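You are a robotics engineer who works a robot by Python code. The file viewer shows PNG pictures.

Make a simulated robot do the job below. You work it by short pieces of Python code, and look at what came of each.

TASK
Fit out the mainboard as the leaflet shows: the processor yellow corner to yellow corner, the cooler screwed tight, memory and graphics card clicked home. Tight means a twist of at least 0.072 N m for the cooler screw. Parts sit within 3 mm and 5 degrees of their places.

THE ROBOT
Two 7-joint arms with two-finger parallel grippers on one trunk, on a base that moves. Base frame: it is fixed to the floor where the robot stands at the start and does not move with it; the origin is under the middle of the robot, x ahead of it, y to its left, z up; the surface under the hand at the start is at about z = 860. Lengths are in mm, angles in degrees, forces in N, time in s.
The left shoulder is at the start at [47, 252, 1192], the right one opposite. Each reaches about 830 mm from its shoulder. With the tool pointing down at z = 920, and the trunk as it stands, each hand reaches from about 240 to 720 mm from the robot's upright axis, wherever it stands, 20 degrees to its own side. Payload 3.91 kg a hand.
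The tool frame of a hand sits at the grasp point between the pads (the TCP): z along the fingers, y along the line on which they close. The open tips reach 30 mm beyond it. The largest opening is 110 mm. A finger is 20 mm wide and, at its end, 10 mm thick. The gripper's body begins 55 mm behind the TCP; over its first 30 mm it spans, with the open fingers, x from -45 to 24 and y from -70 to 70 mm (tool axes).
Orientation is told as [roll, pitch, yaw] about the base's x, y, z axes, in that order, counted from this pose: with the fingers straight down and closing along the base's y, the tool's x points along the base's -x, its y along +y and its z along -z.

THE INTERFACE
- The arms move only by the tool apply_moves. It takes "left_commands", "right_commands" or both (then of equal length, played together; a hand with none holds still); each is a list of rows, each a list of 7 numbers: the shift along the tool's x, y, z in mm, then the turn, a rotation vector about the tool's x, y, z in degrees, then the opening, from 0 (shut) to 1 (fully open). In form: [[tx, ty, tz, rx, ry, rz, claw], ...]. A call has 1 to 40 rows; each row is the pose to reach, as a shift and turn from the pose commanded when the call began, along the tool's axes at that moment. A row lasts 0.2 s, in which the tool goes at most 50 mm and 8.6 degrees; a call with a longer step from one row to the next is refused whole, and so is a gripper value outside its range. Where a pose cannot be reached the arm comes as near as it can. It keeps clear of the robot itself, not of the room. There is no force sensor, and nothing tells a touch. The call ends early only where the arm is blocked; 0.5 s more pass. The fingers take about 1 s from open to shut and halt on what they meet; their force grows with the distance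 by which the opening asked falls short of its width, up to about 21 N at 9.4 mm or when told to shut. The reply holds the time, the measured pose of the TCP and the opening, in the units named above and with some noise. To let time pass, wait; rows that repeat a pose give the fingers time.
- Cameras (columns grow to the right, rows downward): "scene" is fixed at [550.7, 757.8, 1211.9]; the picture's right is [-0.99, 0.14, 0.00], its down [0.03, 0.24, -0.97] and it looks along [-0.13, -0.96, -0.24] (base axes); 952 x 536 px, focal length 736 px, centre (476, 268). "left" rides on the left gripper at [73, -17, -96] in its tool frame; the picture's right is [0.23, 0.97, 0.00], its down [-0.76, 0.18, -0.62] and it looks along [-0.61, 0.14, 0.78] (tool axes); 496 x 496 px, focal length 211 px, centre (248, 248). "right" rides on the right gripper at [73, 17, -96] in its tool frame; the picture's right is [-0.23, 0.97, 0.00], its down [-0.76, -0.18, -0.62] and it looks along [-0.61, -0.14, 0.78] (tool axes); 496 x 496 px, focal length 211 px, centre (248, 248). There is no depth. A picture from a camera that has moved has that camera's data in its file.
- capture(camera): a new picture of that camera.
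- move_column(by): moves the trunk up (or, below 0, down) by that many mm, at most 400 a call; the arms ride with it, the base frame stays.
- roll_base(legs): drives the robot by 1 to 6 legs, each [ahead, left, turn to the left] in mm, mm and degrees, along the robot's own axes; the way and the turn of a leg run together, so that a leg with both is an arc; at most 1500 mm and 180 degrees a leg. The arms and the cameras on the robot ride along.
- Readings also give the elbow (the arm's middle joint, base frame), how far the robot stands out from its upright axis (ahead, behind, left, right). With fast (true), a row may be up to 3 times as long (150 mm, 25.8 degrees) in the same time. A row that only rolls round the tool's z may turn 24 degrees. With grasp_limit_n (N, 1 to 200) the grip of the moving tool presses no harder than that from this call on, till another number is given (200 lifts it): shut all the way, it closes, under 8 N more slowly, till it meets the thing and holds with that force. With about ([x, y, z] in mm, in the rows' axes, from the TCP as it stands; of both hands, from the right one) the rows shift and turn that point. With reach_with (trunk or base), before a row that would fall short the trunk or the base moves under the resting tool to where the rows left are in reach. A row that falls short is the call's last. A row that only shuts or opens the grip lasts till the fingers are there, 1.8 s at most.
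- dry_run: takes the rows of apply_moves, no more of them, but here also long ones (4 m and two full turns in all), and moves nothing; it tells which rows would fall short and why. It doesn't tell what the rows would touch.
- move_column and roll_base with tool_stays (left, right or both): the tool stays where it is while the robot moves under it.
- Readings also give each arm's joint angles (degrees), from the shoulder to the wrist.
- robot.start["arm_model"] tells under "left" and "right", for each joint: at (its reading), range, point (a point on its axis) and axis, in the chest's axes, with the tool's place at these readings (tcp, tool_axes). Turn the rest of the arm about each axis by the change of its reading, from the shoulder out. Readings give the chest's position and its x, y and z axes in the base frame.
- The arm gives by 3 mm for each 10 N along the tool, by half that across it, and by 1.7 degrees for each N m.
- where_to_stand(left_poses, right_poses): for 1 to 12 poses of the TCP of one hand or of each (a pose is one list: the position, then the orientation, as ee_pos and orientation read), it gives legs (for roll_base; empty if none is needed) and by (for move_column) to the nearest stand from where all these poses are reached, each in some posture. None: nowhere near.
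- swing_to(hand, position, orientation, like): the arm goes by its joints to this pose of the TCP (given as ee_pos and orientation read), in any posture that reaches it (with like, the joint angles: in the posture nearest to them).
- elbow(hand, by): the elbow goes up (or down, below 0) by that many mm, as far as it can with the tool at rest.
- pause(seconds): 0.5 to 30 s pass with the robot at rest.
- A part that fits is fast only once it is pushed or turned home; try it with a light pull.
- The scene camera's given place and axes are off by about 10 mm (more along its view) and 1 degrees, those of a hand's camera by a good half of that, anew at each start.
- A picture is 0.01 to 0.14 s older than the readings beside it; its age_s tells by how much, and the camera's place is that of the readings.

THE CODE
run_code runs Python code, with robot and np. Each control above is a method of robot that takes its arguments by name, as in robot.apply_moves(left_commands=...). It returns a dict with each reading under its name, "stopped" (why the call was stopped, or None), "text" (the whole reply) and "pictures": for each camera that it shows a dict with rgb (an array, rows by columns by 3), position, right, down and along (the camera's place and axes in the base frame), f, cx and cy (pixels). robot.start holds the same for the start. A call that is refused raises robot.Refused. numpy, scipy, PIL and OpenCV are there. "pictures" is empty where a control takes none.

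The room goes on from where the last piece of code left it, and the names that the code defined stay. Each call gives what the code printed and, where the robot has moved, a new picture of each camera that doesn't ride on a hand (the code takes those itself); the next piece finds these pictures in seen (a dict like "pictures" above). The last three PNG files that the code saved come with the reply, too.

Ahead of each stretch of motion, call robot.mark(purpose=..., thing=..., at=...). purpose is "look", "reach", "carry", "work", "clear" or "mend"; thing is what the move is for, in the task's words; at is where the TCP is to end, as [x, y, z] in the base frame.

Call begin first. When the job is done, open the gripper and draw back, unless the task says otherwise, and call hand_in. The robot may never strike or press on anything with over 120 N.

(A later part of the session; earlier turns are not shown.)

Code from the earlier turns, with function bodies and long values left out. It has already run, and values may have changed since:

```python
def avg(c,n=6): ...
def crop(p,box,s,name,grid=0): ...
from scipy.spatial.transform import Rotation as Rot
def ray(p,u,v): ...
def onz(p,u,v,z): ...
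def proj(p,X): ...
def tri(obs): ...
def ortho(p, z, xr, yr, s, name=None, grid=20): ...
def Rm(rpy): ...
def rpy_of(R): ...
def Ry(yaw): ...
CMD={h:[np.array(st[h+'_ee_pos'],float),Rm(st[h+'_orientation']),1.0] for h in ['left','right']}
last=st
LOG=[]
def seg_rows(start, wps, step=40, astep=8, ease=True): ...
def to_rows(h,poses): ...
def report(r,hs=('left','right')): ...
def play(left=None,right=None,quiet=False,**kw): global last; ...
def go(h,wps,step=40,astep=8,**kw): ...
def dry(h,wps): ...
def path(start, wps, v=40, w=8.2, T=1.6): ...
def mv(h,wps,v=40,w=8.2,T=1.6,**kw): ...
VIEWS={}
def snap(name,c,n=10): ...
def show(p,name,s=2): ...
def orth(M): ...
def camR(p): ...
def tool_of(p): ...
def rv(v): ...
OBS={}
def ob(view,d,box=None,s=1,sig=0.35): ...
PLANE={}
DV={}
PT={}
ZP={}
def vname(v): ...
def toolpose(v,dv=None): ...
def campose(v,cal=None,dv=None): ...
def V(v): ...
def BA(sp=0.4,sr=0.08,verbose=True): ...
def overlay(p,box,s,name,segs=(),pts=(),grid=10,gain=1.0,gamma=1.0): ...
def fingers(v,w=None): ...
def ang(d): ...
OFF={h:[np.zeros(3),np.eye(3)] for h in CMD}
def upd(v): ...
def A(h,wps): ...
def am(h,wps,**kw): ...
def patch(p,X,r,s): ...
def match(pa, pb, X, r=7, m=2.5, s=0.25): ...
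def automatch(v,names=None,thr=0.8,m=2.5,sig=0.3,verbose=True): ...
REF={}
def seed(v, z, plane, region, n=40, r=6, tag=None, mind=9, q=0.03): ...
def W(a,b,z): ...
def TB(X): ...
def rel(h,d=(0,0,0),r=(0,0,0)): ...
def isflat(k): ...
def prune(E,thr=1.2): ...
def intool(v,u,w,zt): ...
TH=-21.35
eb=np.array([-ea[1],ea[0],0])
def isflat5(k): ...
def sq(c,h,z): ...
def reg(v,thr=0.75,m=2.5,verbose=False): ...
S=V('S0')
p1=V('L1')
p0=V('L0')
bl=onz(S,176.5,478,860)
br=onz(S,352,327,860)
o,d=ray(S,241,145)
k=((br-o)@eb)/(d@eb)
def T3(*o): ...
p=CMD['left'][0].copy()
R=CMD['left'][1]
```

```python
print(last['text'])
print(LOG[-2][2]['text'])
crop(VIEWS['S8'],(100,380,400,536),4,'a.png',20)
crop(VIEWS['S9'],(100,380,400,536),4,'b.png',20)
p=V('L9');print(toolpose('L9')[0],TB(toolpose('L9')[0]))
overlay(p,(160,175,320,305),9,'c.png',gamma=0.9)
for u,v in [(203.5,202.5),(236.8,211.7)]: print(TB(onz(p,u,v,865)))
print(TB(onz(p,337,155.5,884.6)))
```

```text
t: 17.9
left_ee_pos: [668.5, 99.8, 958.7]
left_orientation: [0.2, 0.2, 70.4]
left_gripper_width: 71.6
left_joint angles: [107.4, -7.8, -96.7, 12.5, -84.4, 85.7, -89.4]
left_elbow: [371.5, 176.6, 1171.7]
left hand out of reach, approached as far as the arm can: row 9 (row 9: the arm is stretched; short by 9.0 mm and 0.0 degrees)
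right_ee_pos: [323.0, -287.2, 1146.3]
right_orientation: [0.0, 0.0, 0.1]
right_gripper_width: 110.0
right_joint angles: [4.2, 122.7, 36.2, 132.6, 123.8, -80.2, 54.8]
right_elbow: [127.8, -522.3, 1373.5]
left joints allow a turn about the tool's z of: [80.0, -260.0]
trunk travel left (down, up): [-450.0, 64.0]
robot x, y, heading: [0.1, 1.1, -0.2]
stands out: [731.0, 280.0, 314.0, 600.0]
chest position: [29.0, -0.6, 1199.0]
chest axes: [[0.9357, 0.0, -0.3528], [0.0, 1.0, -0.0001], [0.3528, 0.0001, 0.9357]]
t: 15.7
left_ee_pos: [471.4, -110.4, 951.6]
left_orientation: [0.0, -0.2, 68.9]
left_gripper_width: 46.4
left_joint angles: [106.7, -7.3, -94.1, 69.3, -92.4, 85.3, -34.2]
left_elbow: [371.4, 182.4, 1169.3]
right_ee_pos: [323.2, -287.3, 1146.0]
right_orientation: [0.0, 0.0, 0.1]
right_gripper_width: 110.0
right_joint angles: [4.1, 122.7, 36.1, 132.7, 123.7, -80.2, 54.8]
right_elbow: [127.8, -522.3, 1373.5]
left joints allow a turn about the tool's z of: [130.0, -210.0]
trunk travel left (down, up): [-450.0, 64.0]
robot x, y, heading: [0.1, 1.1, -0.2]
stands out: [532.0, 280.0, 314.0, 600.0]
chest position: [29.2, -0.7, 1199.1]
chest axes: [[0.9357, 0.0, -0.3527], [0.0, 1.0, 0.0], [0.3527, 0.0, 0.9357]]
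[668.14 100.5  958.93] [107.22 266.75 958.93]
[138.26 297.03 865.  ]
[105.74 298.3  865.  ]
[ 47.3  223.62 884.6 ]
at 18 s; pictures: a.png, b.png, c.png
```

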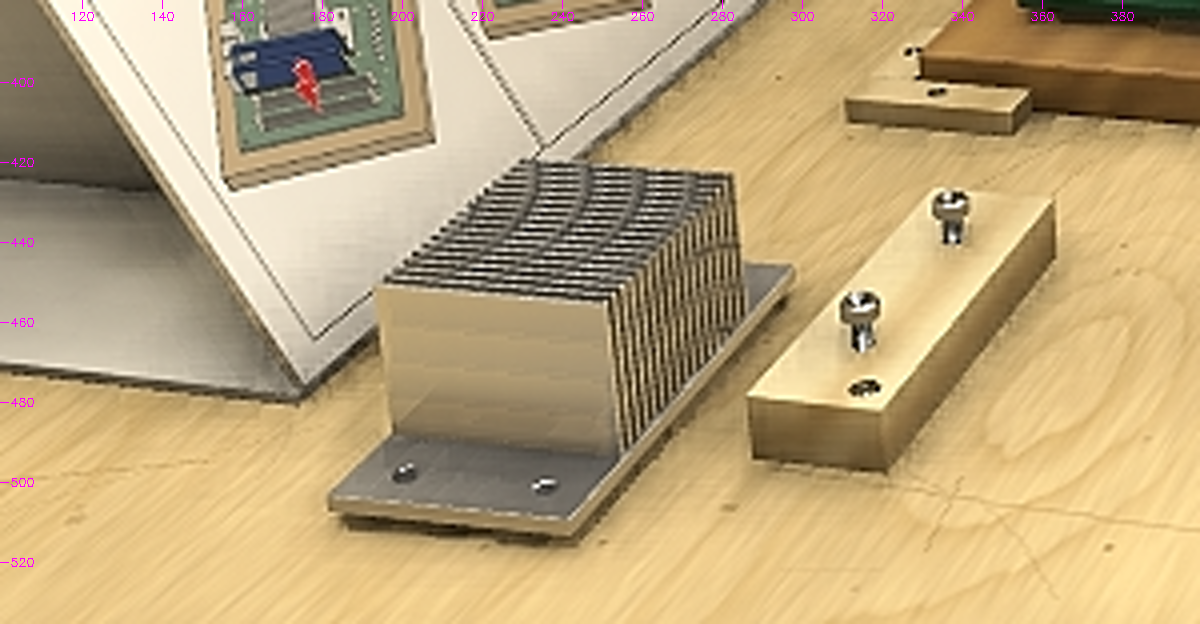

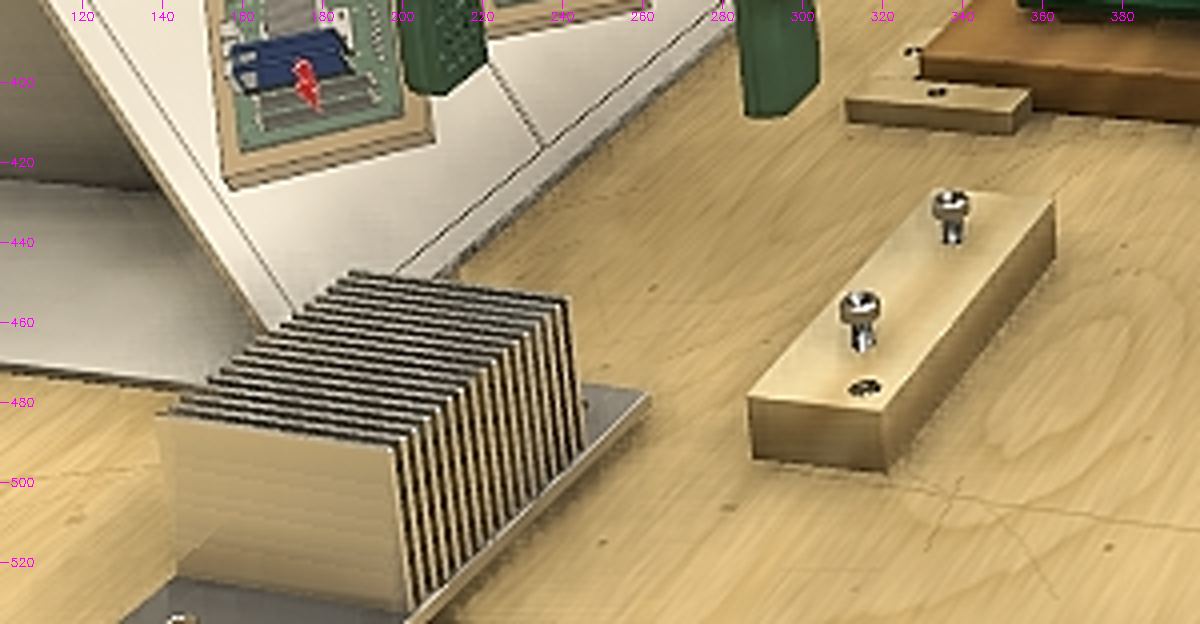

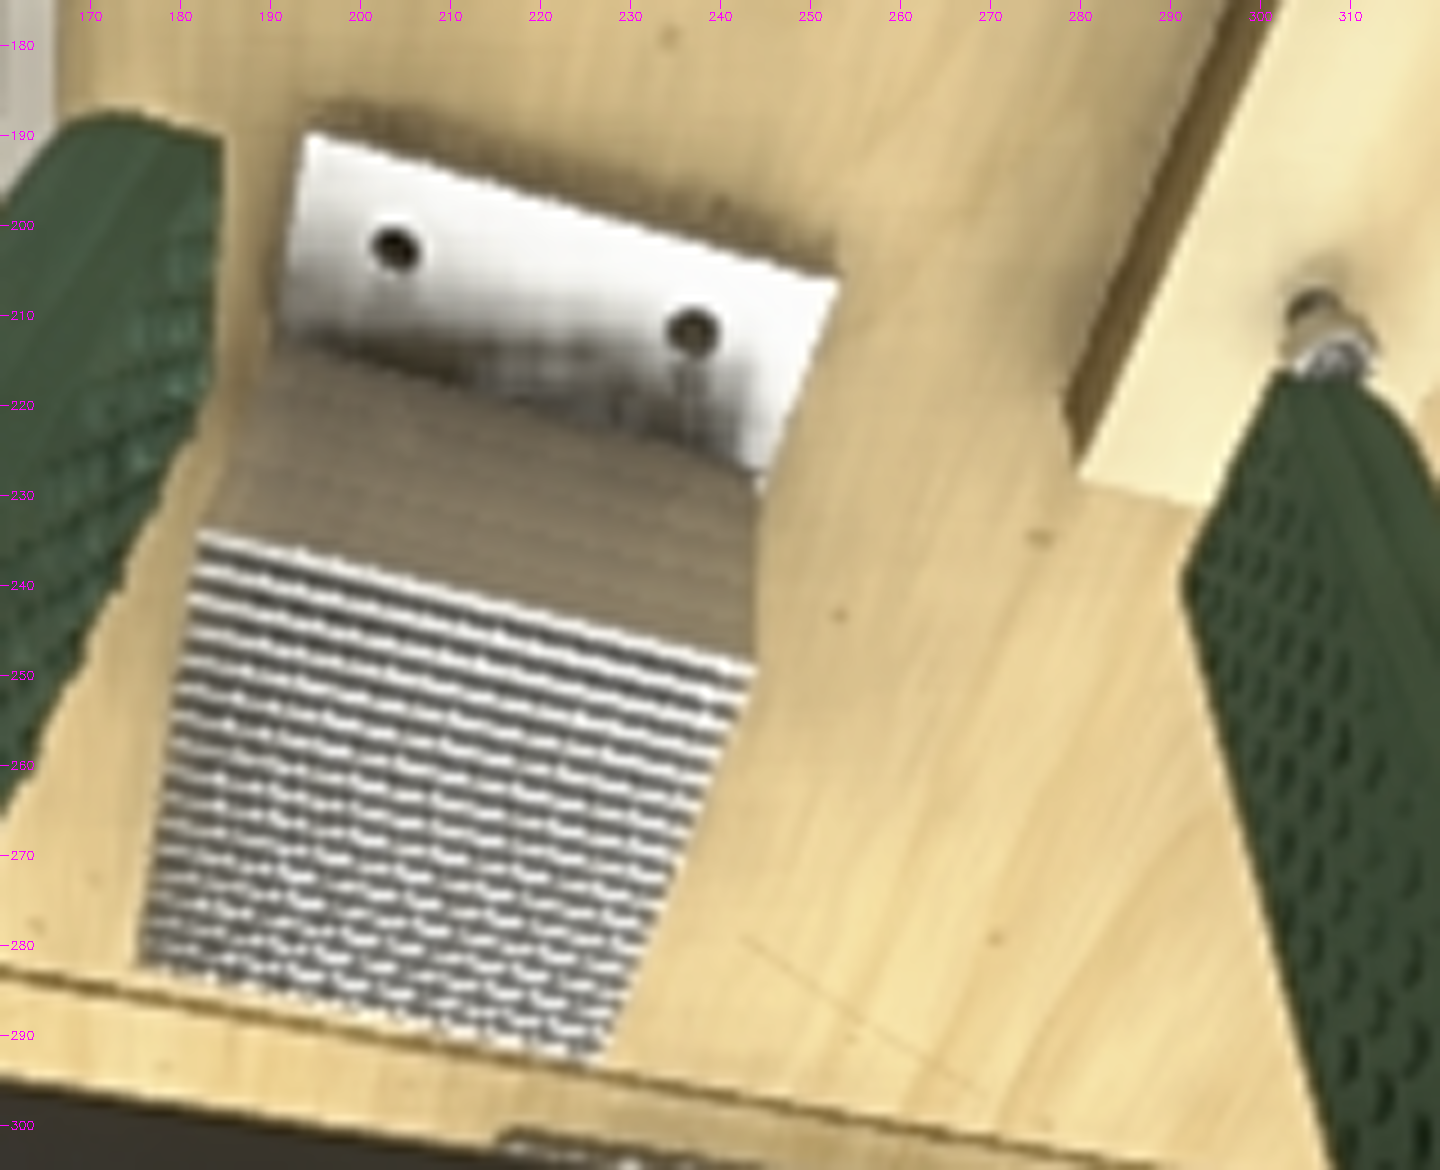

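```python
def resync(h):
    # after a short row: the commanded pose is unknown, take the measured one
    CMD[h][0]=np.array(last[h+'_ee_pos'],float)
cg=W(122.4,342.6,910);print(cg)
resync('left')
print(dry('left',[(cg+[0,0,45],Ry(TH+88)),(cg,Ry(TH+88))]))
pl=[list(cg)+[0,0,TH+88],list(cg+[0,0,60])+[0,0,TH+88],list(W(0,0,940))+[0,0,TH+90],list(W(47.5,274,912))+[0,0,TH+90]]
print(robot.where_to_stand(left_poses=[[float(x) for x in q] for q in pl])['text'])
pr=[[560,-405,890,0,0,0],[300,-350,910,0,0,TH+90],[535,-130,940,0,0,TH+90],[390,-80,930,0,0,TH+90]]
print(robot.where_to_stand(left_poses=[[float(x) for x in q] for q in pl],right_poses=pr)['text'])
```

```text
[709.89 165.62 910.  ]
left hand would fall short: row 1, 2 (row 1: the arm is stretched; short by 75.0 mm and 4.0 degrees; the last pose is in reach with the trunk moved by -100.0 mm; with reach_with the robot looks for a place from which the rows are in reach)
legs: [[150.0, -75.0, 0.0]]
by: 0.0
legs: [[150.0, 75.0, 0.0], [0.0, 0.0, -15.0]]
by: 0.0
at 18 s; pictures: scene
```

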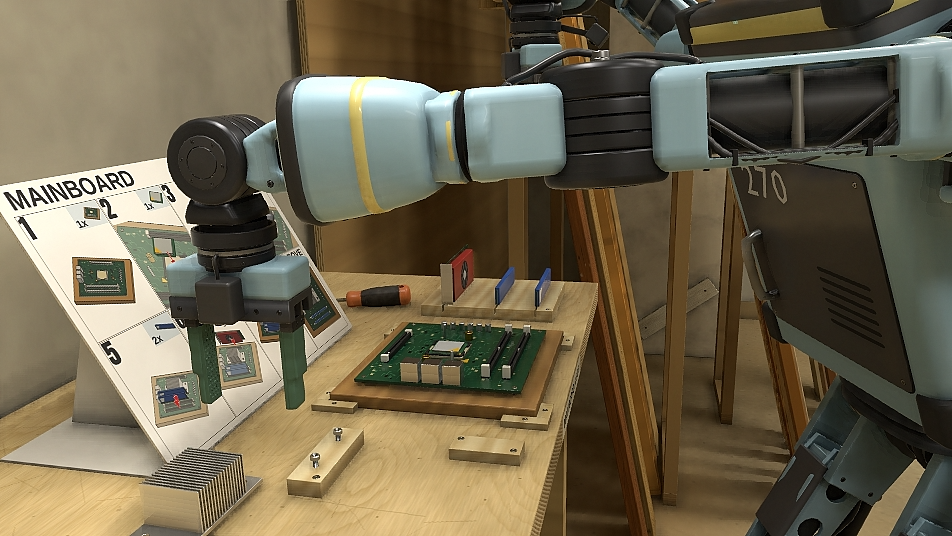

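```python
robot.mark(purpose='reach',thing='cooler',at=cg.tolist())
r=robot.roll_base(legs=[[35,0,-15]],tool_stays='left');last=r
print(r['text'])
snap('L10','left');snap('S10','scene');snap('R1','right')
show(VIEWS['L10'],'a.png');show(VIEWS['R1'],'b.png')
print(toolpose('L10')[0],rpy_of(toolpose('L10')[1]),toolpose('R1')[0],rpy_of(toolpose('R1')[1]))
```

```text
t: 20.8
left_ee_pos: [669.1, 99.6, 957.6]
left_orientation: [0.0, -0.1, 70.6]
left_gripper_width: 71.6
left_joint angles: [108.9, 37.6, -94.8, 76.2, -90.1, 83.9, -55.8]
left_elbow: [464.3, 327.6, 1179.7]
right_ee_pos: [272.4, -364.7, 1145.7]
right_orientation: [0.0, -0.1, -15.0]
right_gripper_width: 110.0
right_joint angles: [4.2, 122.7, 36.2, 132.6, 123.8, -80.2, 54.8]
right_elbow: [23.2, -542.1, 1374.0]
trunk travel left (down, up): [-450.0, 65.0]
robot x, y, heading: [33.6, -3.1, -15.0]
stands out: [644.0, 280.0, 502.0, 600.0]
chest position: [62.1, -12.8, 1199.2]
chest axes: [[0.9041, -0.2411, -0.3529], [0.2576, 0.9663, -0.0001], [0.341, -0.0908, 0.9357]]
[668.78 100.7  958.3 ] [-0.13 -0.03 70.63] [ 271.73 -366.98 1145.92] [ -0.01  -0.09 -14.93]
at 21 s; pictures: scene, a.png, b.png
```

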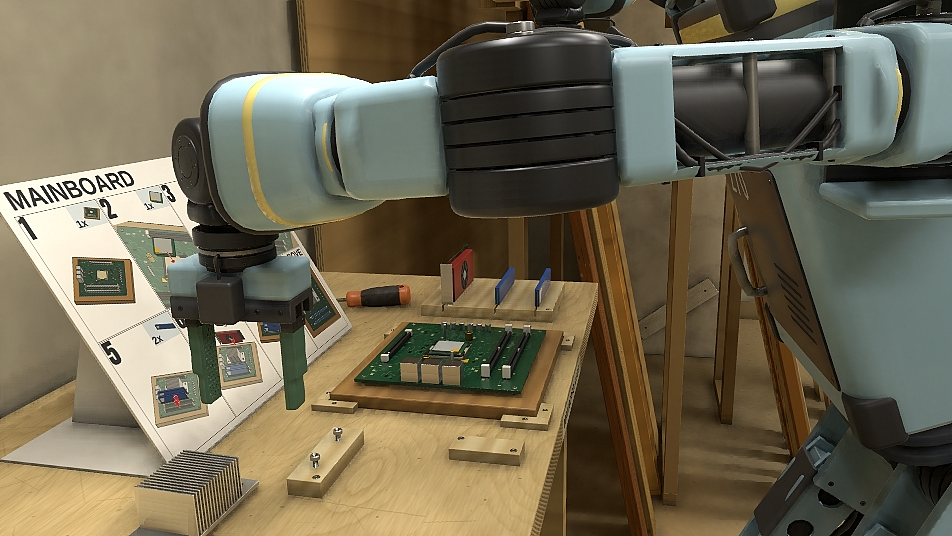

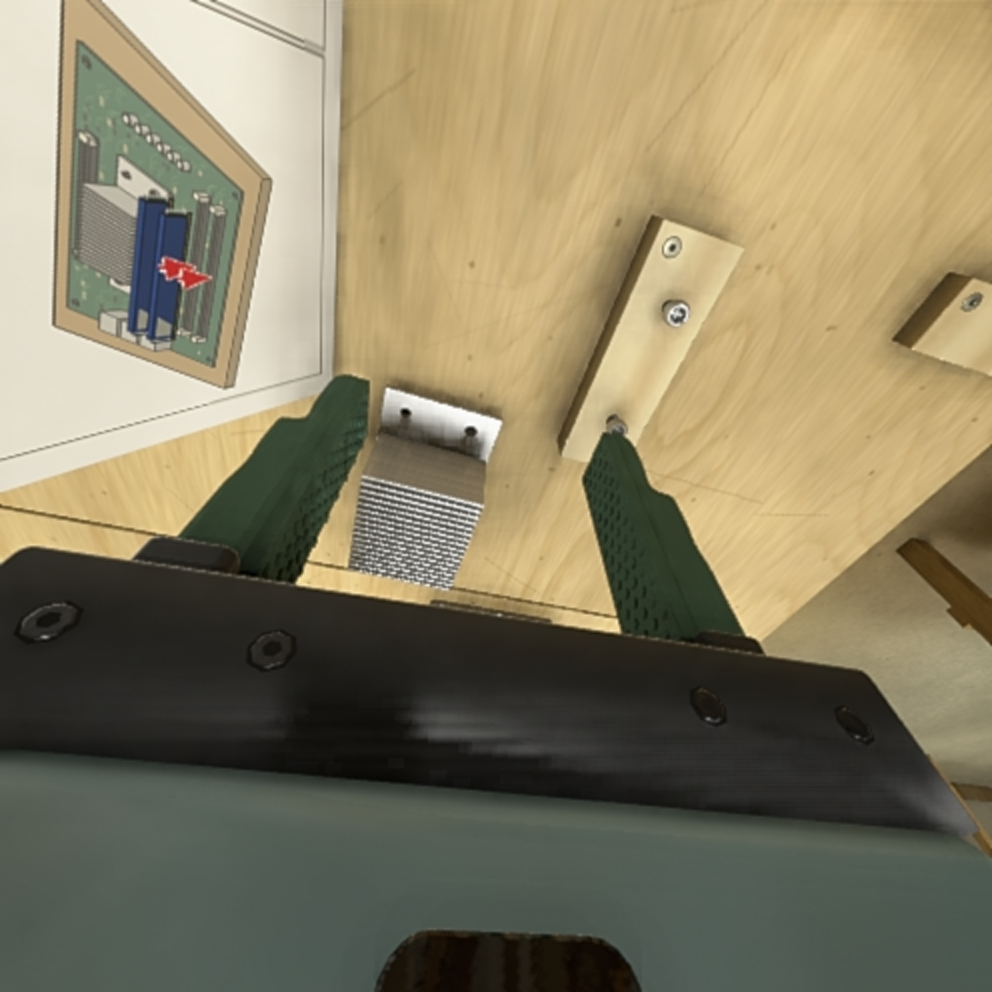

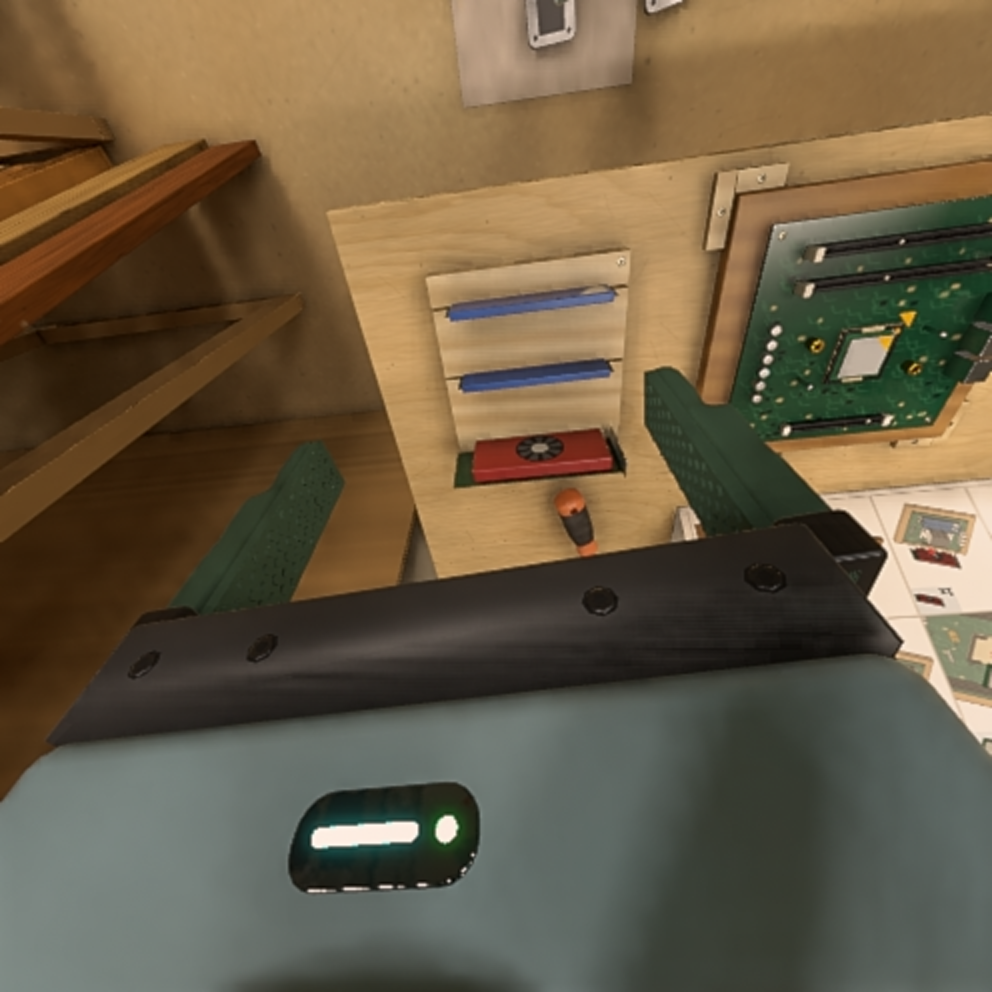

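```python
CMD['left'][0]=np.array(last['left_ee_pos'],float);CMD['left'][1]=Ry(70.65)
CMD['right'][0]=np.array(last['right_ee_pos'],float);CMD['right'][1]=Ry(-14.95)
for v in ['L10','R1']: VIEWS[v]['cmd']={h:[CMD[h][0].copy(),CMD[h][1].copy(),CMD[h][2]] for h in CMD}
ob('L8',dict(soR=(1027,92),soL=(349,1119),pinL=(706,1256),skFR=(412,325),skNR=(977,459)),(180,130),10,0.35)
reg('L8')
p=V('L10')
overlay(p,(160,175,320,305),9,'a.png',gamma=1.0)
overlay(p,(275,100,385,240),10,'b.png',pts=[PT['sb1']],gamma=1.0)
overlay(V('S10'),(120,430,280,536),9,'c.png')
```

```text
L8 matched 16 [ 0.24 -0.85]
L8 n 21 rms 0.17 dv [-0.27  0.64 -0.06  0.04 -0.01  0.06]
L8 true [ 471.48 -109.67  950.09] [ 0.07  0.01 68.91] off [-0.16  1.92  0.34] [-0.13  0.06 -0.01]
  table [  0.57  -0.6  950.09] yaw-TH 90.26
at 21 s; pictures: a.png, b.png, c.png
```

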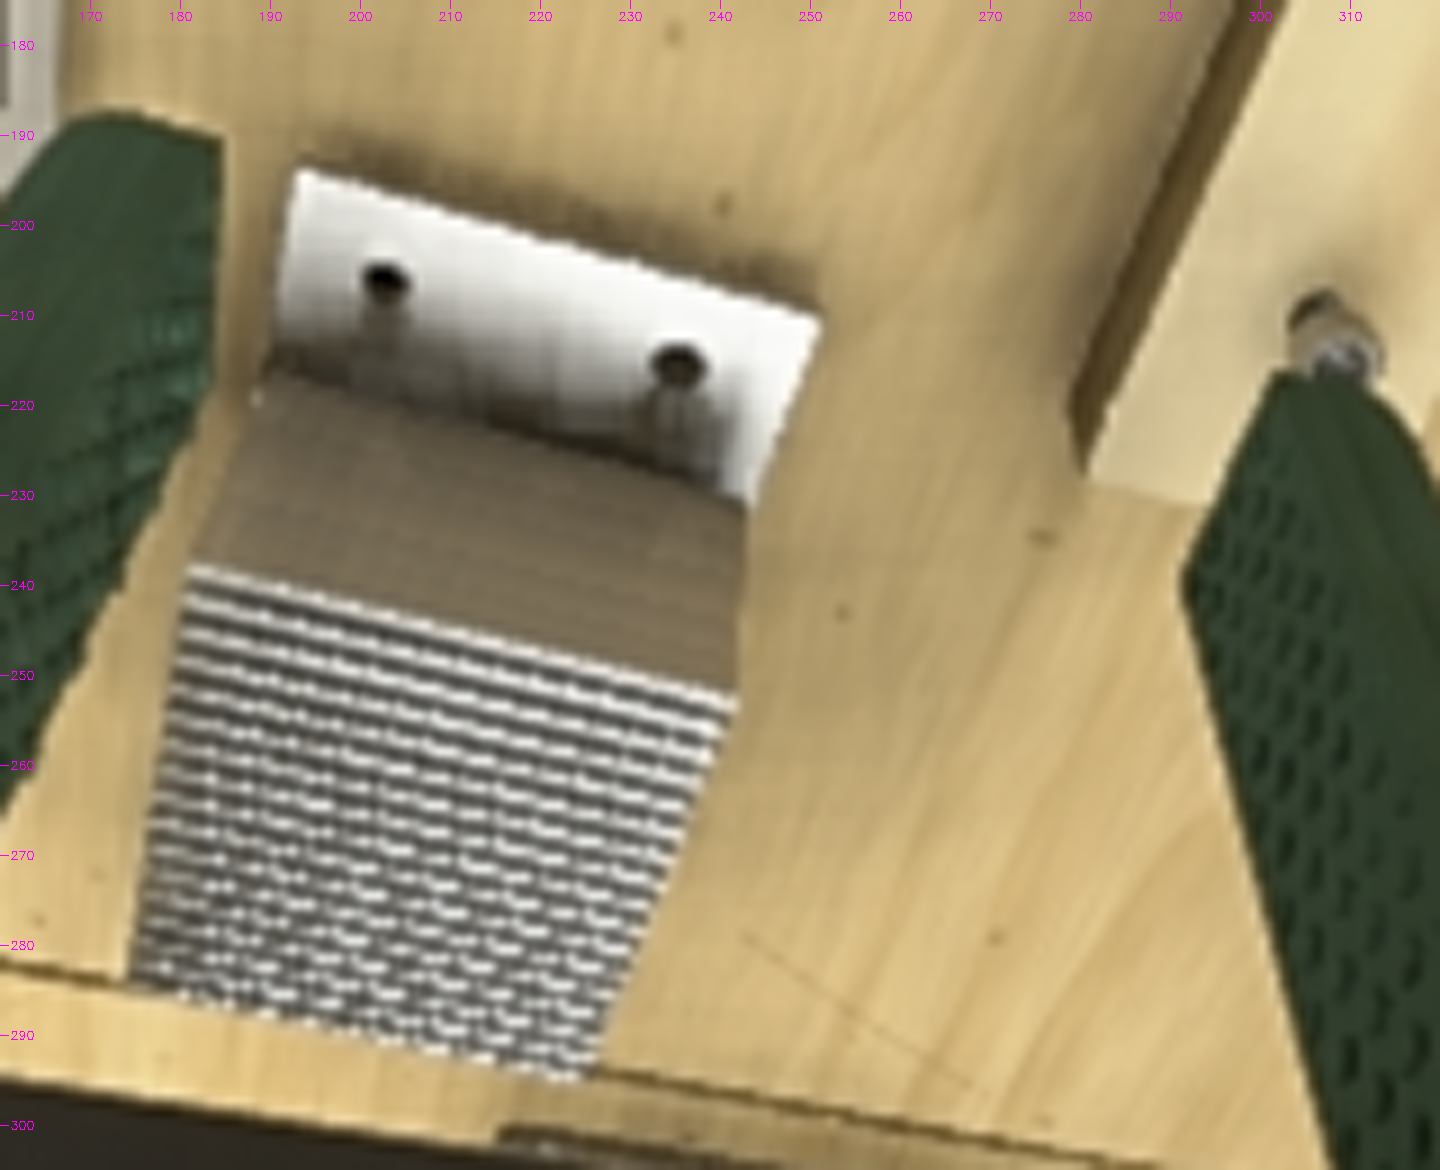

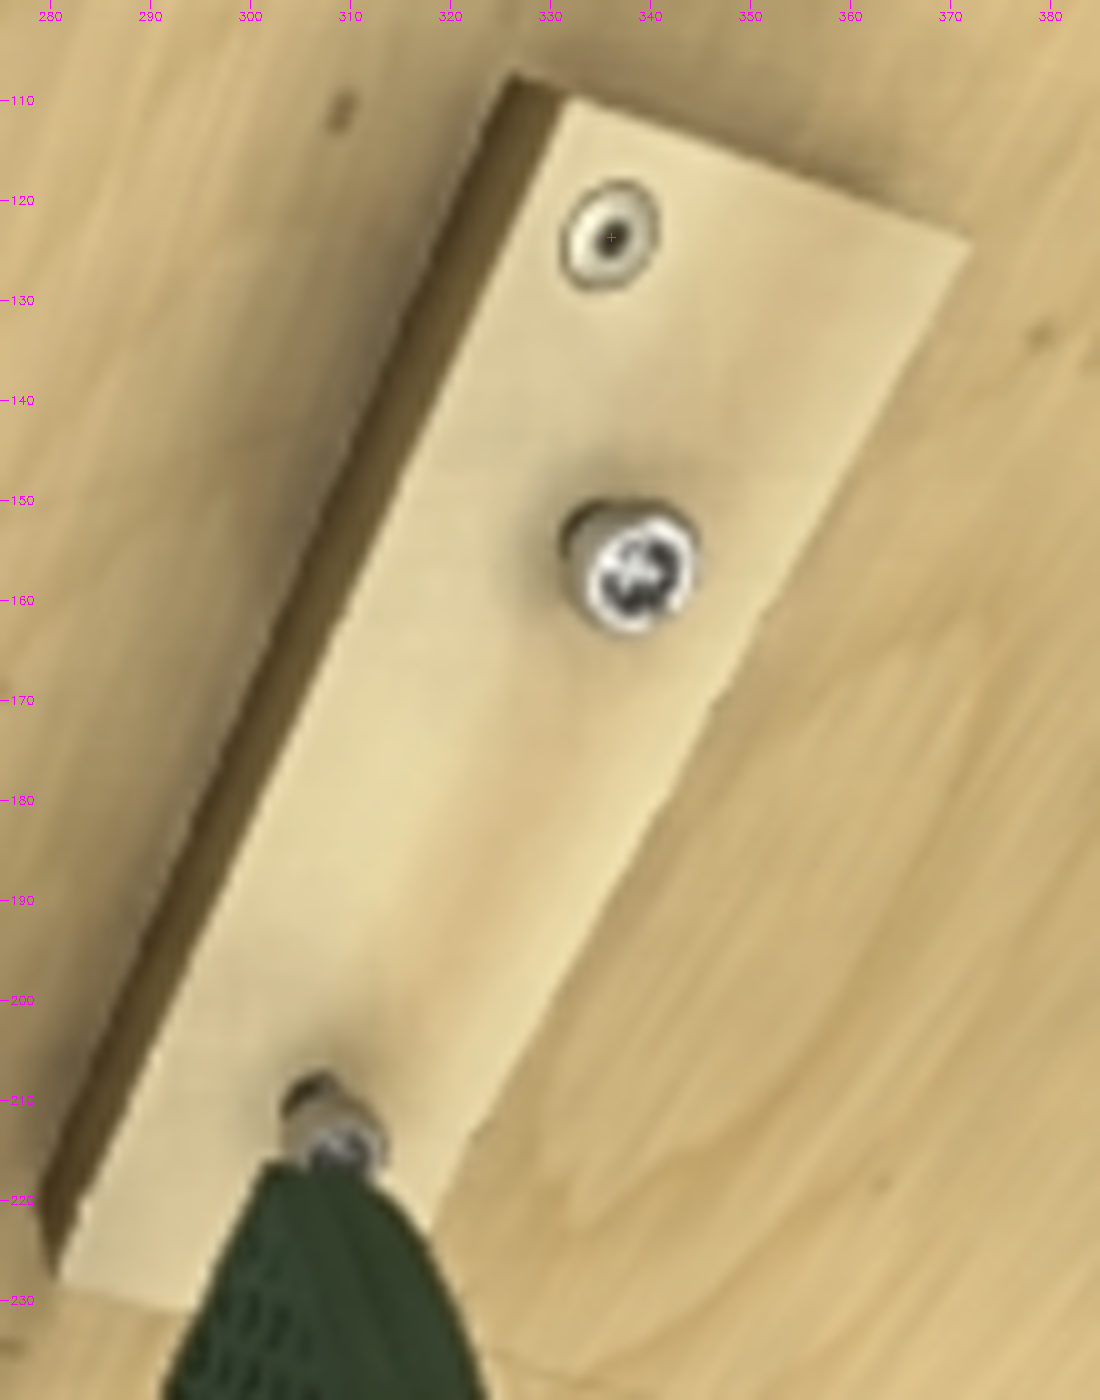

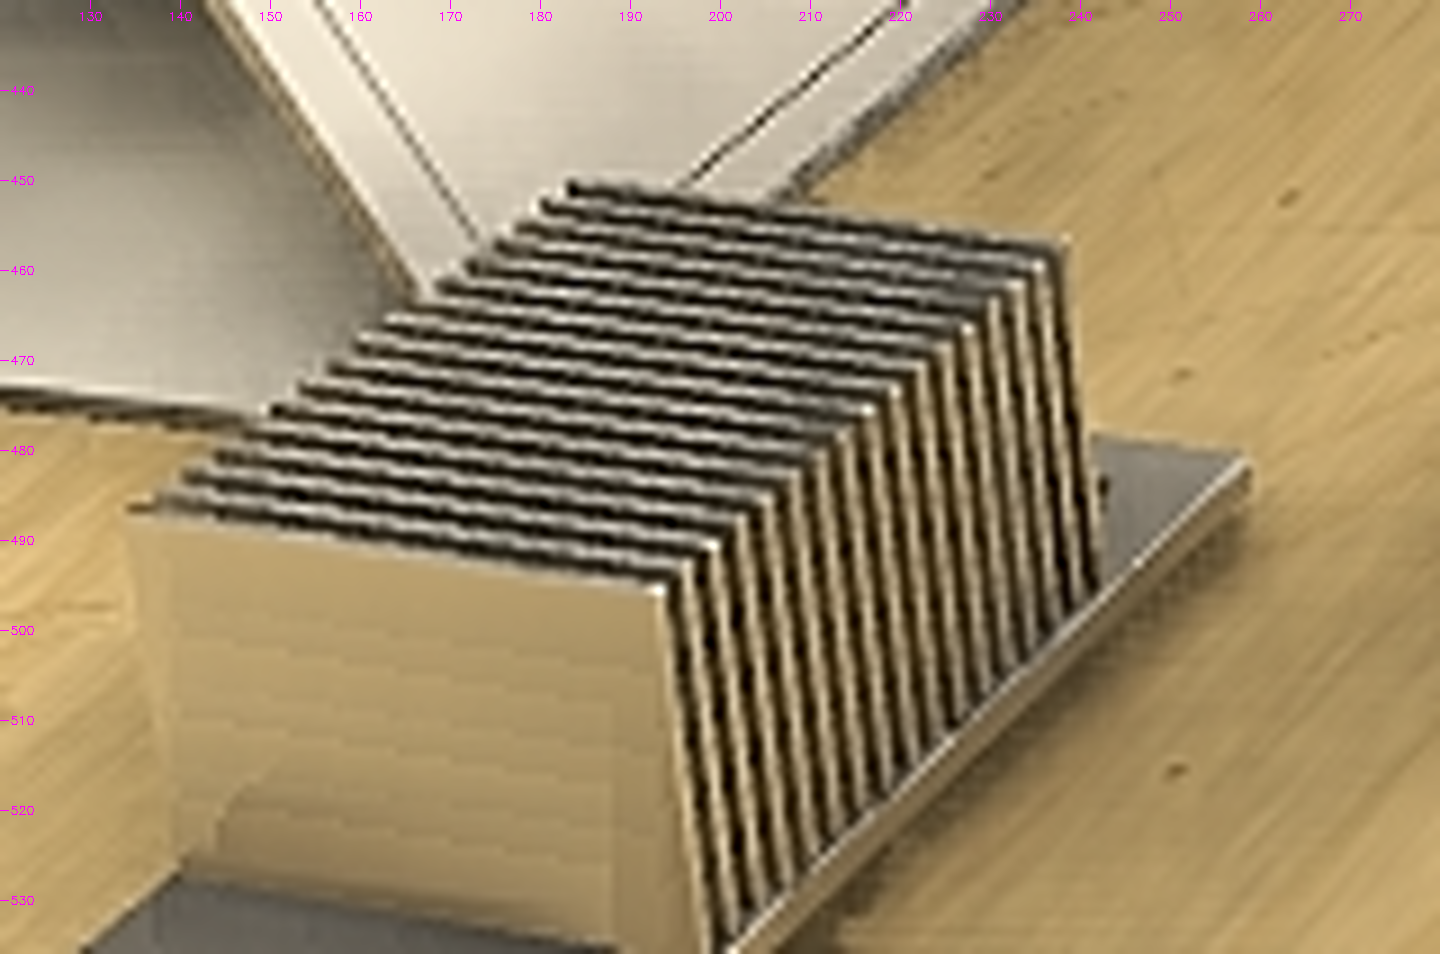

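```python
ob('L10',dict(sb1=(612,239),scr1=(639,576)),(275,100),10)
OBS['scr1'].update(L1=(90.3,149.5,0.4),S0=(170+671/4,400+120/4,0.7))
OBS['cb2']['L10']=(485.7,150.6,0.8)
ks=seed('L10',859.6,'table',(-30,165,170,420),60,r=7,mind=12,q=0.002)
for k in ks:
    a,b,z=TB(PT[k]);u,w,_=OBS[k]['L10']
    bad=(18<a<76 and 188<b<325) or (a>84 and b>275) or w>290 or (u<200 and w>178) or (285<u<380 and w>208) or a<-25
    if bad: del OBS[k],PT[k],PLANE[k],REF[k]
ks=[k for k in ks if k in PT];print(len(ks))
for v in ['L1','L2','L0']: automatch(v,ks,0.7)
reg('L10',verbose=True)
p=V('L10');f=lambda u,v,z:TB(onz(p,160+u/9,175+v/9,z))
print('plate',f(298,169,864.8),f(823,319,864.8),'holes',f(385,281,864.8),f(678,365,864.8))
print('fin',tri([(p,160+737/9,175+696/9),(V('S10'),120+1066/9,430+240/9)]),tri([(p,160+188/9,175+562/9),(V('S10'),120+565/9,430+176/9)]))
for z in [900,901,902]: print(z,f(188,562,z),f(737,696,z),f(127,985,z),f(588,1084,z))
```

```text
1
L1 matched 0 
L2 matched 0 
L0 matched 0 
L10 matched 3 [-0.41  0.1 ]
left [-5.28  5.06  7.69  0.25  0.06 -0.34] sd [0.33 0.3  0.38 0.07 0.08 0.09]
right [-1.11  6.58 -2.72 -0.13  0.12 -0.18] sd [1.61 1.21 1.37 0.17 0.23 0.14]
scene [ -0.14 -20.04  -3.23   0.39  -1.18  -0.3 ] sd [1.44 1.55 1.71 0.12 0.14 0.1 ]
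L0 [ 0.25  0.22  0.48  0.02 -0.02  0.02] n 69 rms 0.24
L1 [-0.18 -0.11 -0.4  -0.02  0.05  0.04] n 23 rms 0.23
L10 [ 0.11 -0.04 -0.13  0.   -0.01 -0.01] n 6 rms 0.22
L2 [-0.48 -0.06 -0.31  0.04 -0.01 -0.03] n 26 rms 0.15
L3 [ 0.41 -0.2   0.19 -0.   -0.03 -0.  ] n 10 rms 0.13
L5 [-0.14 -0.77 -0.01 -0.01 -0.03 -0.08] n 35 rms 0.2
L6 [ 0.14 -0.04  0.29 -0.   -0.01 -0.01] n 21 rms 0.15
L7 [ 0.14  0.32 -0.08 -0.    0.01  0.03] n 20 rms 0.18
L8 [-0.26  0.66 -0.05  0.04 -0.01  0.06] n 21 rms 0.17
R0 [ 0.01  0.04  0.02 -0.    0.    0.  ] n 29 rms 0.19
S0  n 27 rms 0.26
{'board': np.float64(883.22), 'bs': np.float64(883.17), 'latch': np.float64(897.84), 'lid': np.float64(875.71), 'pin': np.float64(901.84), 'sk': np.float64(887.83), 'so': np.float64(893.17), 'table': np.float64(859.41)}
big [('L0_board50', 'L0', [0.6, 0.8])]
tool [('L2', [-1.4, 1.1]), ('L2', [-0.9, 0.1]), ('L2', [0.4, 0.0]), ('S0', [-0.3, 0.4]), ('S0', [0.6, -0.0]), ('S0', [-0.2, -0.4]), ('S0', [-0.4, 0.2]), ('S0', [-0.3, 0.1])]
L10 n 6 rms 0.22 dv [ 0.11 -0.04 -0.13  0.   -0.01 -0.01]
L10 true [668.89 100.66 958.18] [-0.13 -0.03 70.62] off [-0.21  1.06  0.58] [-0.01 -0.14 -0.03]
  table [107.86 267.17 958.18] yaw-TH 91.97
plate [149.6  291.71 864.8 ] [ 93.48 293.71 864.8 ] holes [139.33 301.89 864.8 ] [107.14 303.36 864.8 ]
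fin (array([676.11, 151.38, 901.94]), [array([-0.3,  0.1]), array([0.3, 0. ])]) (array([725.84, 130.33, 901.91]), [array([-0.7,  0.3]), array([0.7, 0.2])])
900 [149.91 316.62 900.  ] [ 95.56 318.45 900.  ] [152.14 379.1  900.  ] [ 97.71 381.91 900.  ]
901 [149.72 315.83 901.  ] [ 95.74 317.64 901.  ] [151.93 377.88 901.  ] [ 97.87 380.67 901.  ]
902 [149.53 315.03 902.  ] [ 95.92 316.83 902.  ] [151.72 376.66 902.  ] [ 98.04 379.42 902.  ]
at 21 s; pictures: none, as the robot has not moved
```

```python
_report=report
def report(r,hs=('left','right')):
    _report(r,hs)
    for l in r['text'].split('\n'):
        if 'short' in l or 'reach' in l or 'block' in l or 'allow' in l: print('  !',l)
cg=W(123.8,347,910)
robot.mark(purpose='reach',thing='cooler',at=cg.tolist())
am('left',[(W(123,338,954),Ry(TH+87.9),None),(W(123.8,347,940),None,None,20)],v=35)
snap('L11','left');snap('S11','scene')
def box(c,yaw,h,z):
    R=Rot.from_euler('z',yaw,degrees=True).as_matrix()[:2,:2]
    return [W(*(np.array(c)+R@[x*h[0],y*h[1]]),z) for x,y in [(1,1),(1,-1),(-1,-1),(-1,1),(1,1)]]
upd('L11')
overlay(V('L11'),(160,110,330,300),7,'a.png',[box((123.8,347),-2.1,(27,31),902),box((123.8,347),-2.1,(28,54.5),864.8)]+fingers('L11'))
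```

```text
left meas [713.8, 168.9, 940.9] [0.0, 0.0, 66.8] w 71.6 | meas-cmd [0.79 0.75 1.48] | q [106.6, 39.7, -94.1, 64.0, -89.9, 82.5, -73.9]
t 22.1 stopped: None
  ! left joints allow a turn about the tool's z of: [90.0, -240.0]
L11 true [714.36 170.57 939.86] [ 0.09 -0.03 66.69] off [1.35 2.42 0.44] [ 0.05 -0.07  0.11]
at 22 s; pictures: scene, a.png
```

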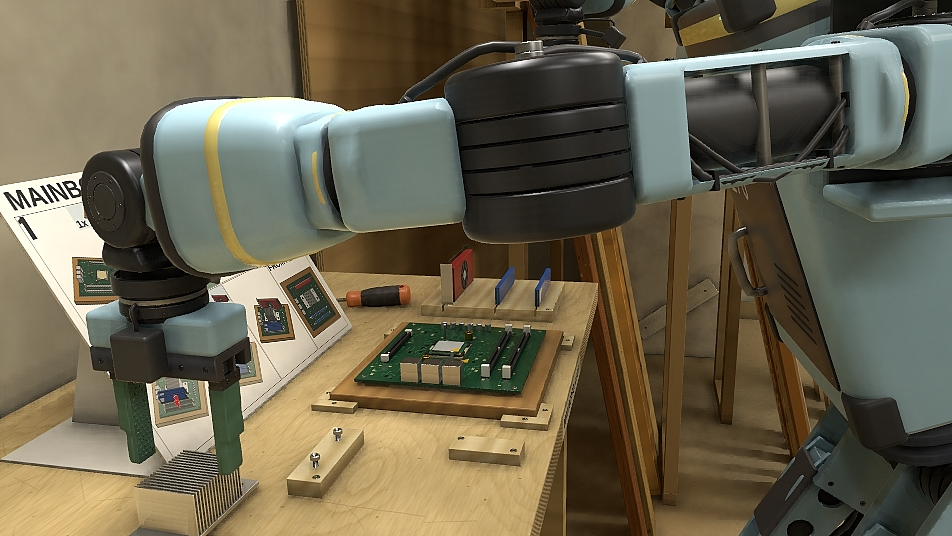

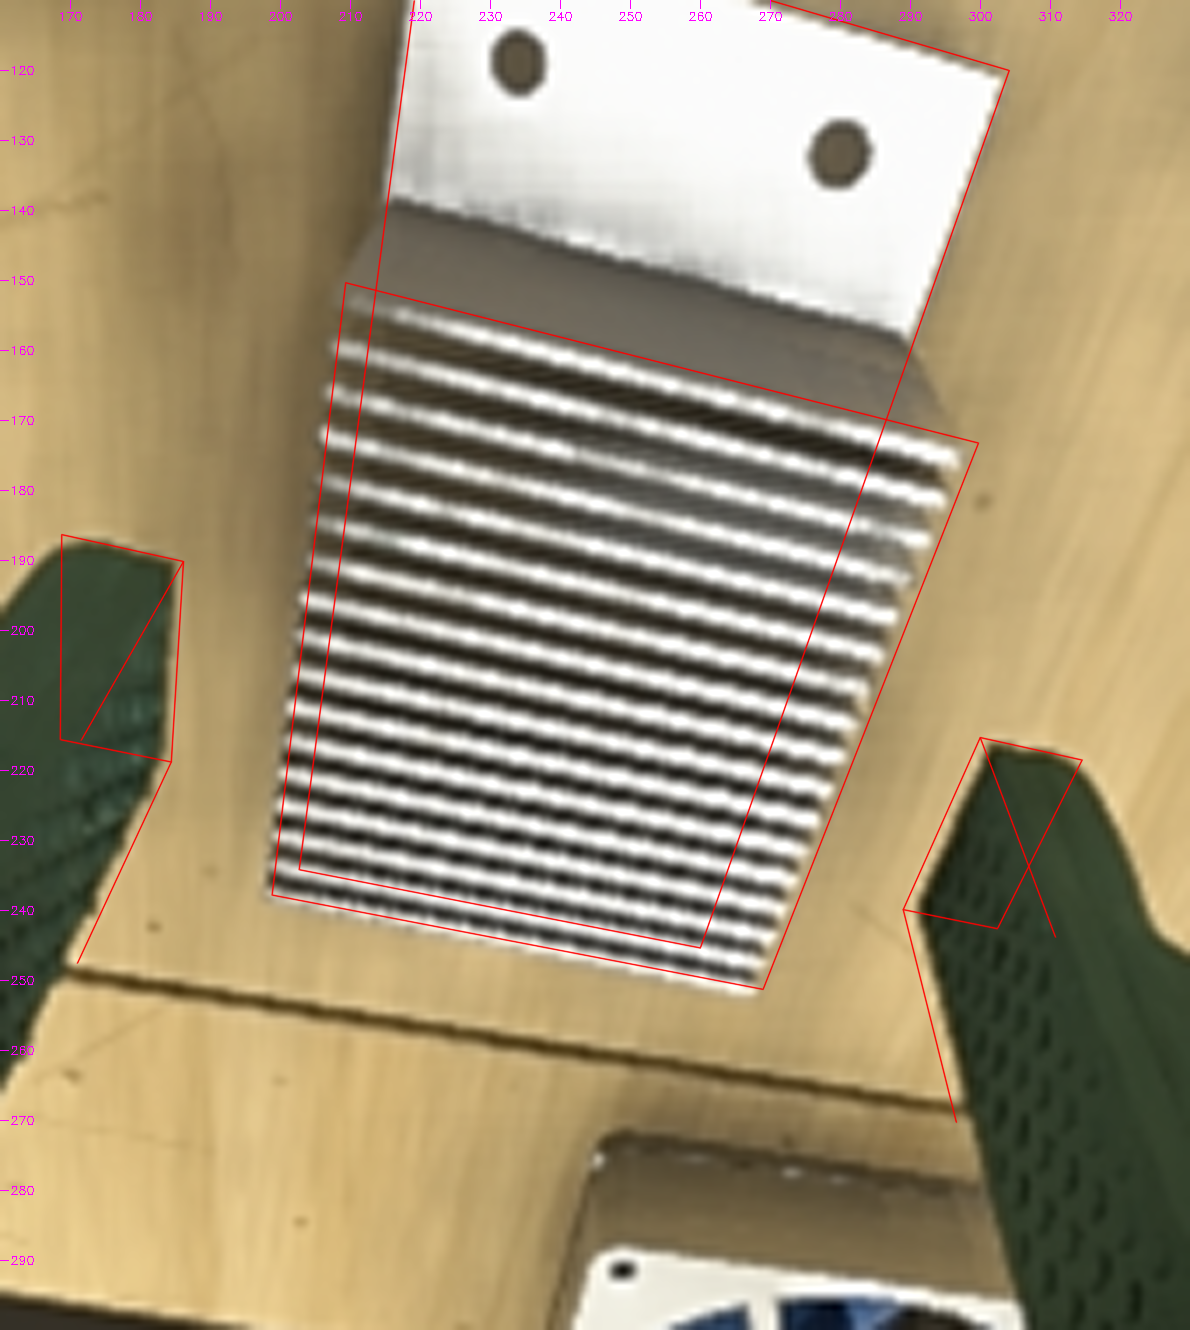

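```python
ps=path(CMD['left'],A('left',[(W(124.1,347.3,910),Ry(TH+87.9),66/110)]),v=16)
play(left=ps+[(ps[-1][0],ps[-1][1],0.0)],grasp_limit_n=200)
snap('L12','left');snap('S12','scene');upd('L12')
overlay(V('L12'),(170,95,350,300),7,'a.png',[box((124.1,347.3),-2.1,(26.5,31),902),box((124.1,347.3),-2.1,(28,54.5),864.8)]+fingers('L12'))
```

```text
left meas [711.9, 166.8, 910.8] [0.0, -0.2, 66.4] w 53.7 | meas-cmd [ 0.06 -0.16  1.24] | q [103.8, 38.8, -94.5, 62.8, -90.8, 79.7, -74.4]
t 24.2 stopped: None
  ! left joints allow a turn about the tool's z of: [90.0, -240.0]
L12 true [712.6  167.63 909.61] [ 0.02 -0.08 66.38] off [0.77 0.68 0.06] [ 0.13 -0.09 -0.06]
at 24 s; pictures: scene, a.png
```

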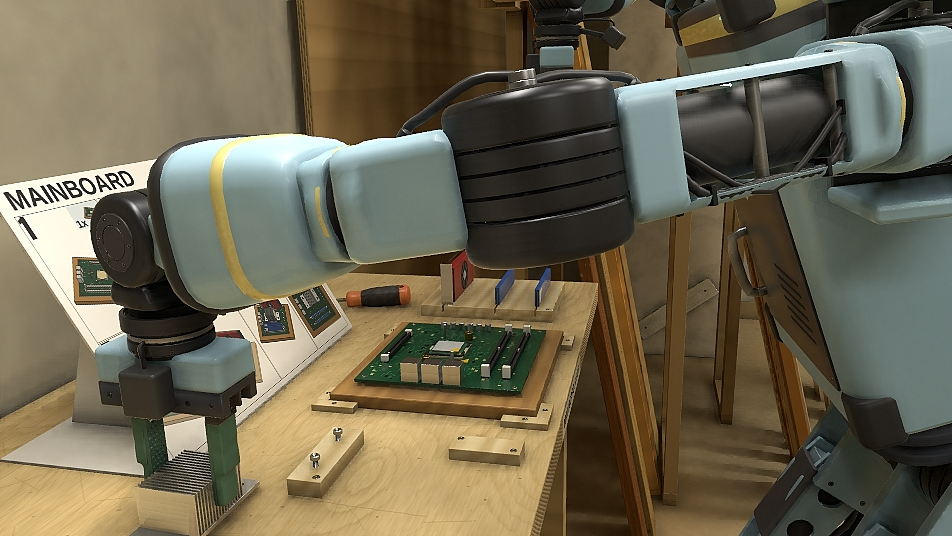

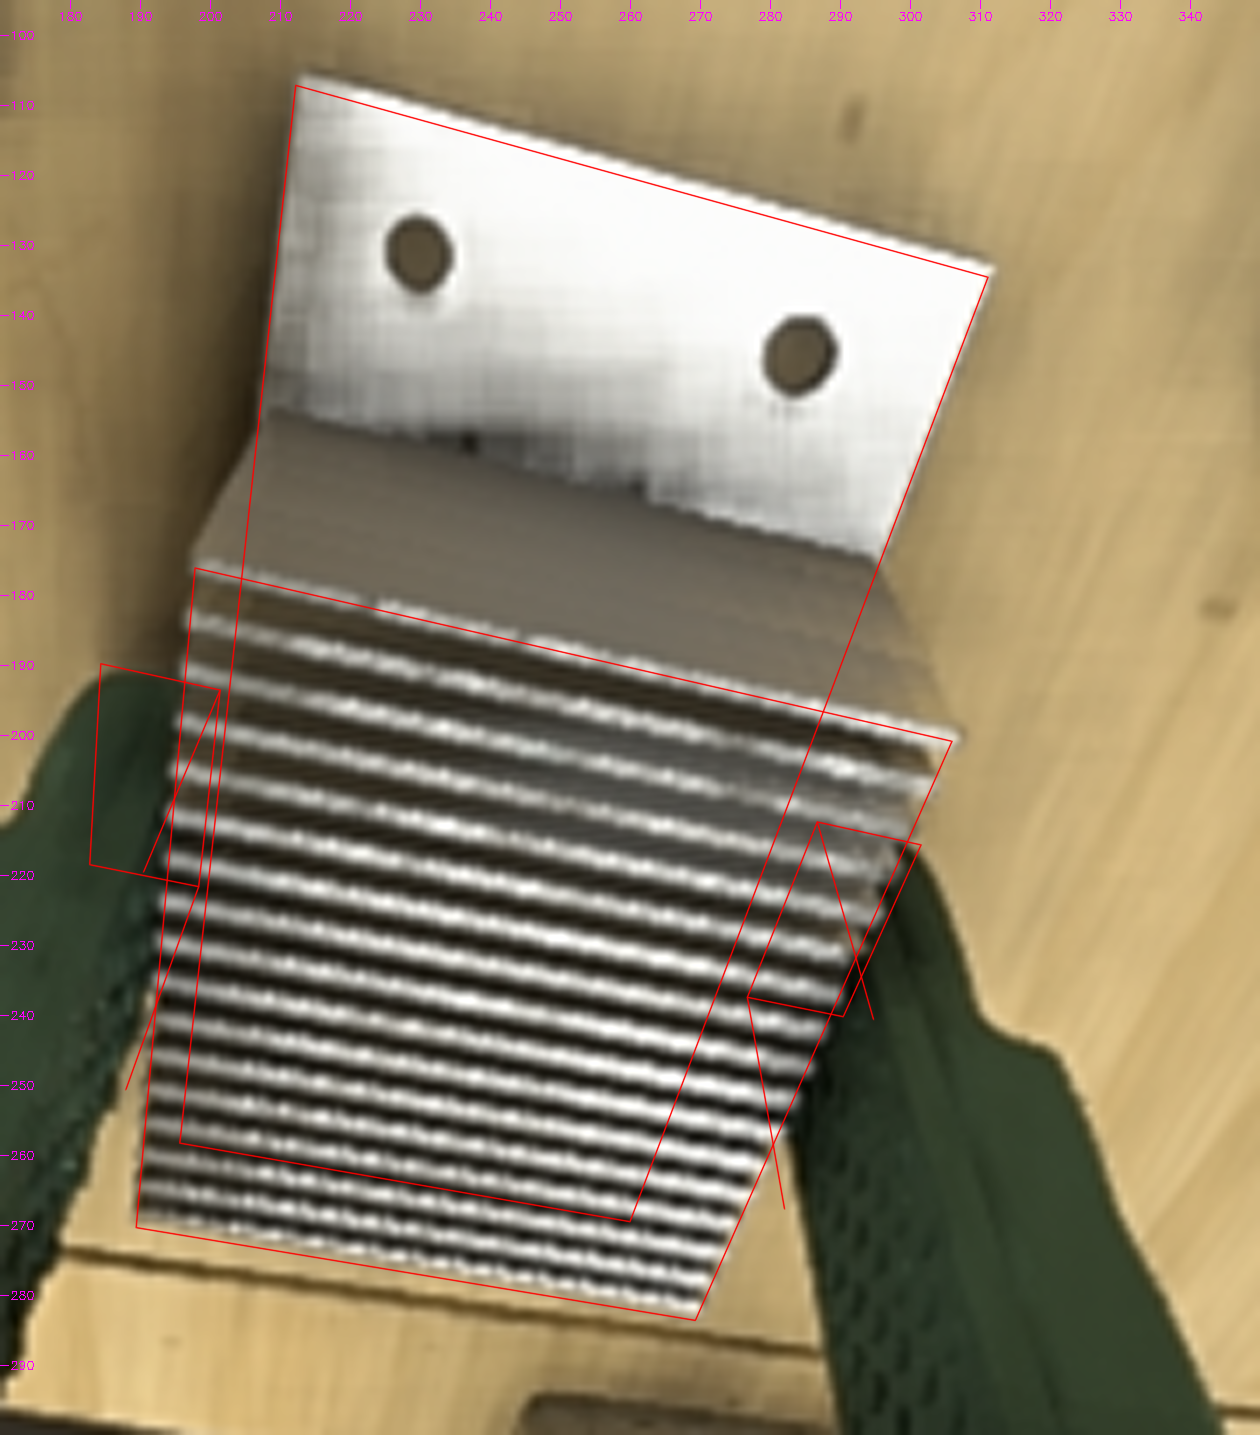

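```python
t,R=toolpose('L12');zt=t[2]-(ZP['table']+5.0)
hp=intool('L12',170+419/7,95+254/7,zt);hs=intool('L12',170+800/7,95+355/7,zt);print(hp,hs,np.linalg.norm(hp-hs))
print(intool('L12',170+301/7,95+74/7,zt),intool('L12',170+997/7,95+266/7,zt))
for k in ['pinL','pinR','soL','soR']: print(k,TB(PT[k]))
cen=(TB(PT['pinL'])+TB(PT['pinR'])+TB(PT['soL'])+TB(PT['soR']))/4;print(cen)
robot.mark(purpose='carry',thing='cooler',at=W(0,0,941).tolist())
p=CMD['left'][0]+OFF['left'][0]
OFF['left'][0]=np.array([0.6,1.2,0.2])
dx=(hp[0]+hs[0])/2-45
am('left',[(p+[0,0,45],None,None,25),(W(105,300,980),None,None),(W(3,15,980),Ry(TH+90),None),(W(cen[0],cen[1]+dx,968),None,None,25),(W(cen[0],cen[1]+dx,953.5),None,None,12)])
snap('L13','left');snap('S13','scene');reg('L13')
overlay(V('L13'),(170,95,350,230),8,'a.png',[[PT['pinR'],PT['pinR']+[0,0,6]],[PT['soR'],PT['soR']+[0,0,15]]])
overlay(V('S13'),(395,290,500,380),12,'b.png',gamma=0.8)
```

```text
[ 43.63 -16.95  45.2 ] [43.7 15.3 45.2] 32.256221221159024
[ 53.4  -27.78  45.2 ] [53.69 28.49 45.2 ]
pinL [-16.96  44.59 901.84]
pinR [ 17.18 -45.53 901.84]
soL [ 14.9   44.17 893.17]
soR [-14.72 -45.58 893.17]
[  0.1   -0.59 897.51]
left meas [470.6, -112.1, 954.2] [-0.4, 0.0, 68.4] w 53.7 | meas-cmd [ 0.64 -0.17  0.9 ] | q [108.3, 14.7, -95.1, 96.8, -93.3, 84.6, -14.3]
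t 27.6 stopped: None
  ! left joints allow a turn about the tool's z of: [150.0, -190.0]
L13 matched 4 [-1.4   0.45]
L13 n 4 rms 0.07 dv [ 0.86 -0.3   0.16 -0.02 -0.05  0.04]
L13 true [ 469.64 -110.82  952.9 ] [-0.3  -0.   68.35] off [-0.33  1.11 -0.4 ] [ 0.03 -0.37 -0.35]
  table [ -0.73  -2.34 952.9 ] yaw-TH 89.7
at 28 s; pictures: scene, a.png, b.png
```

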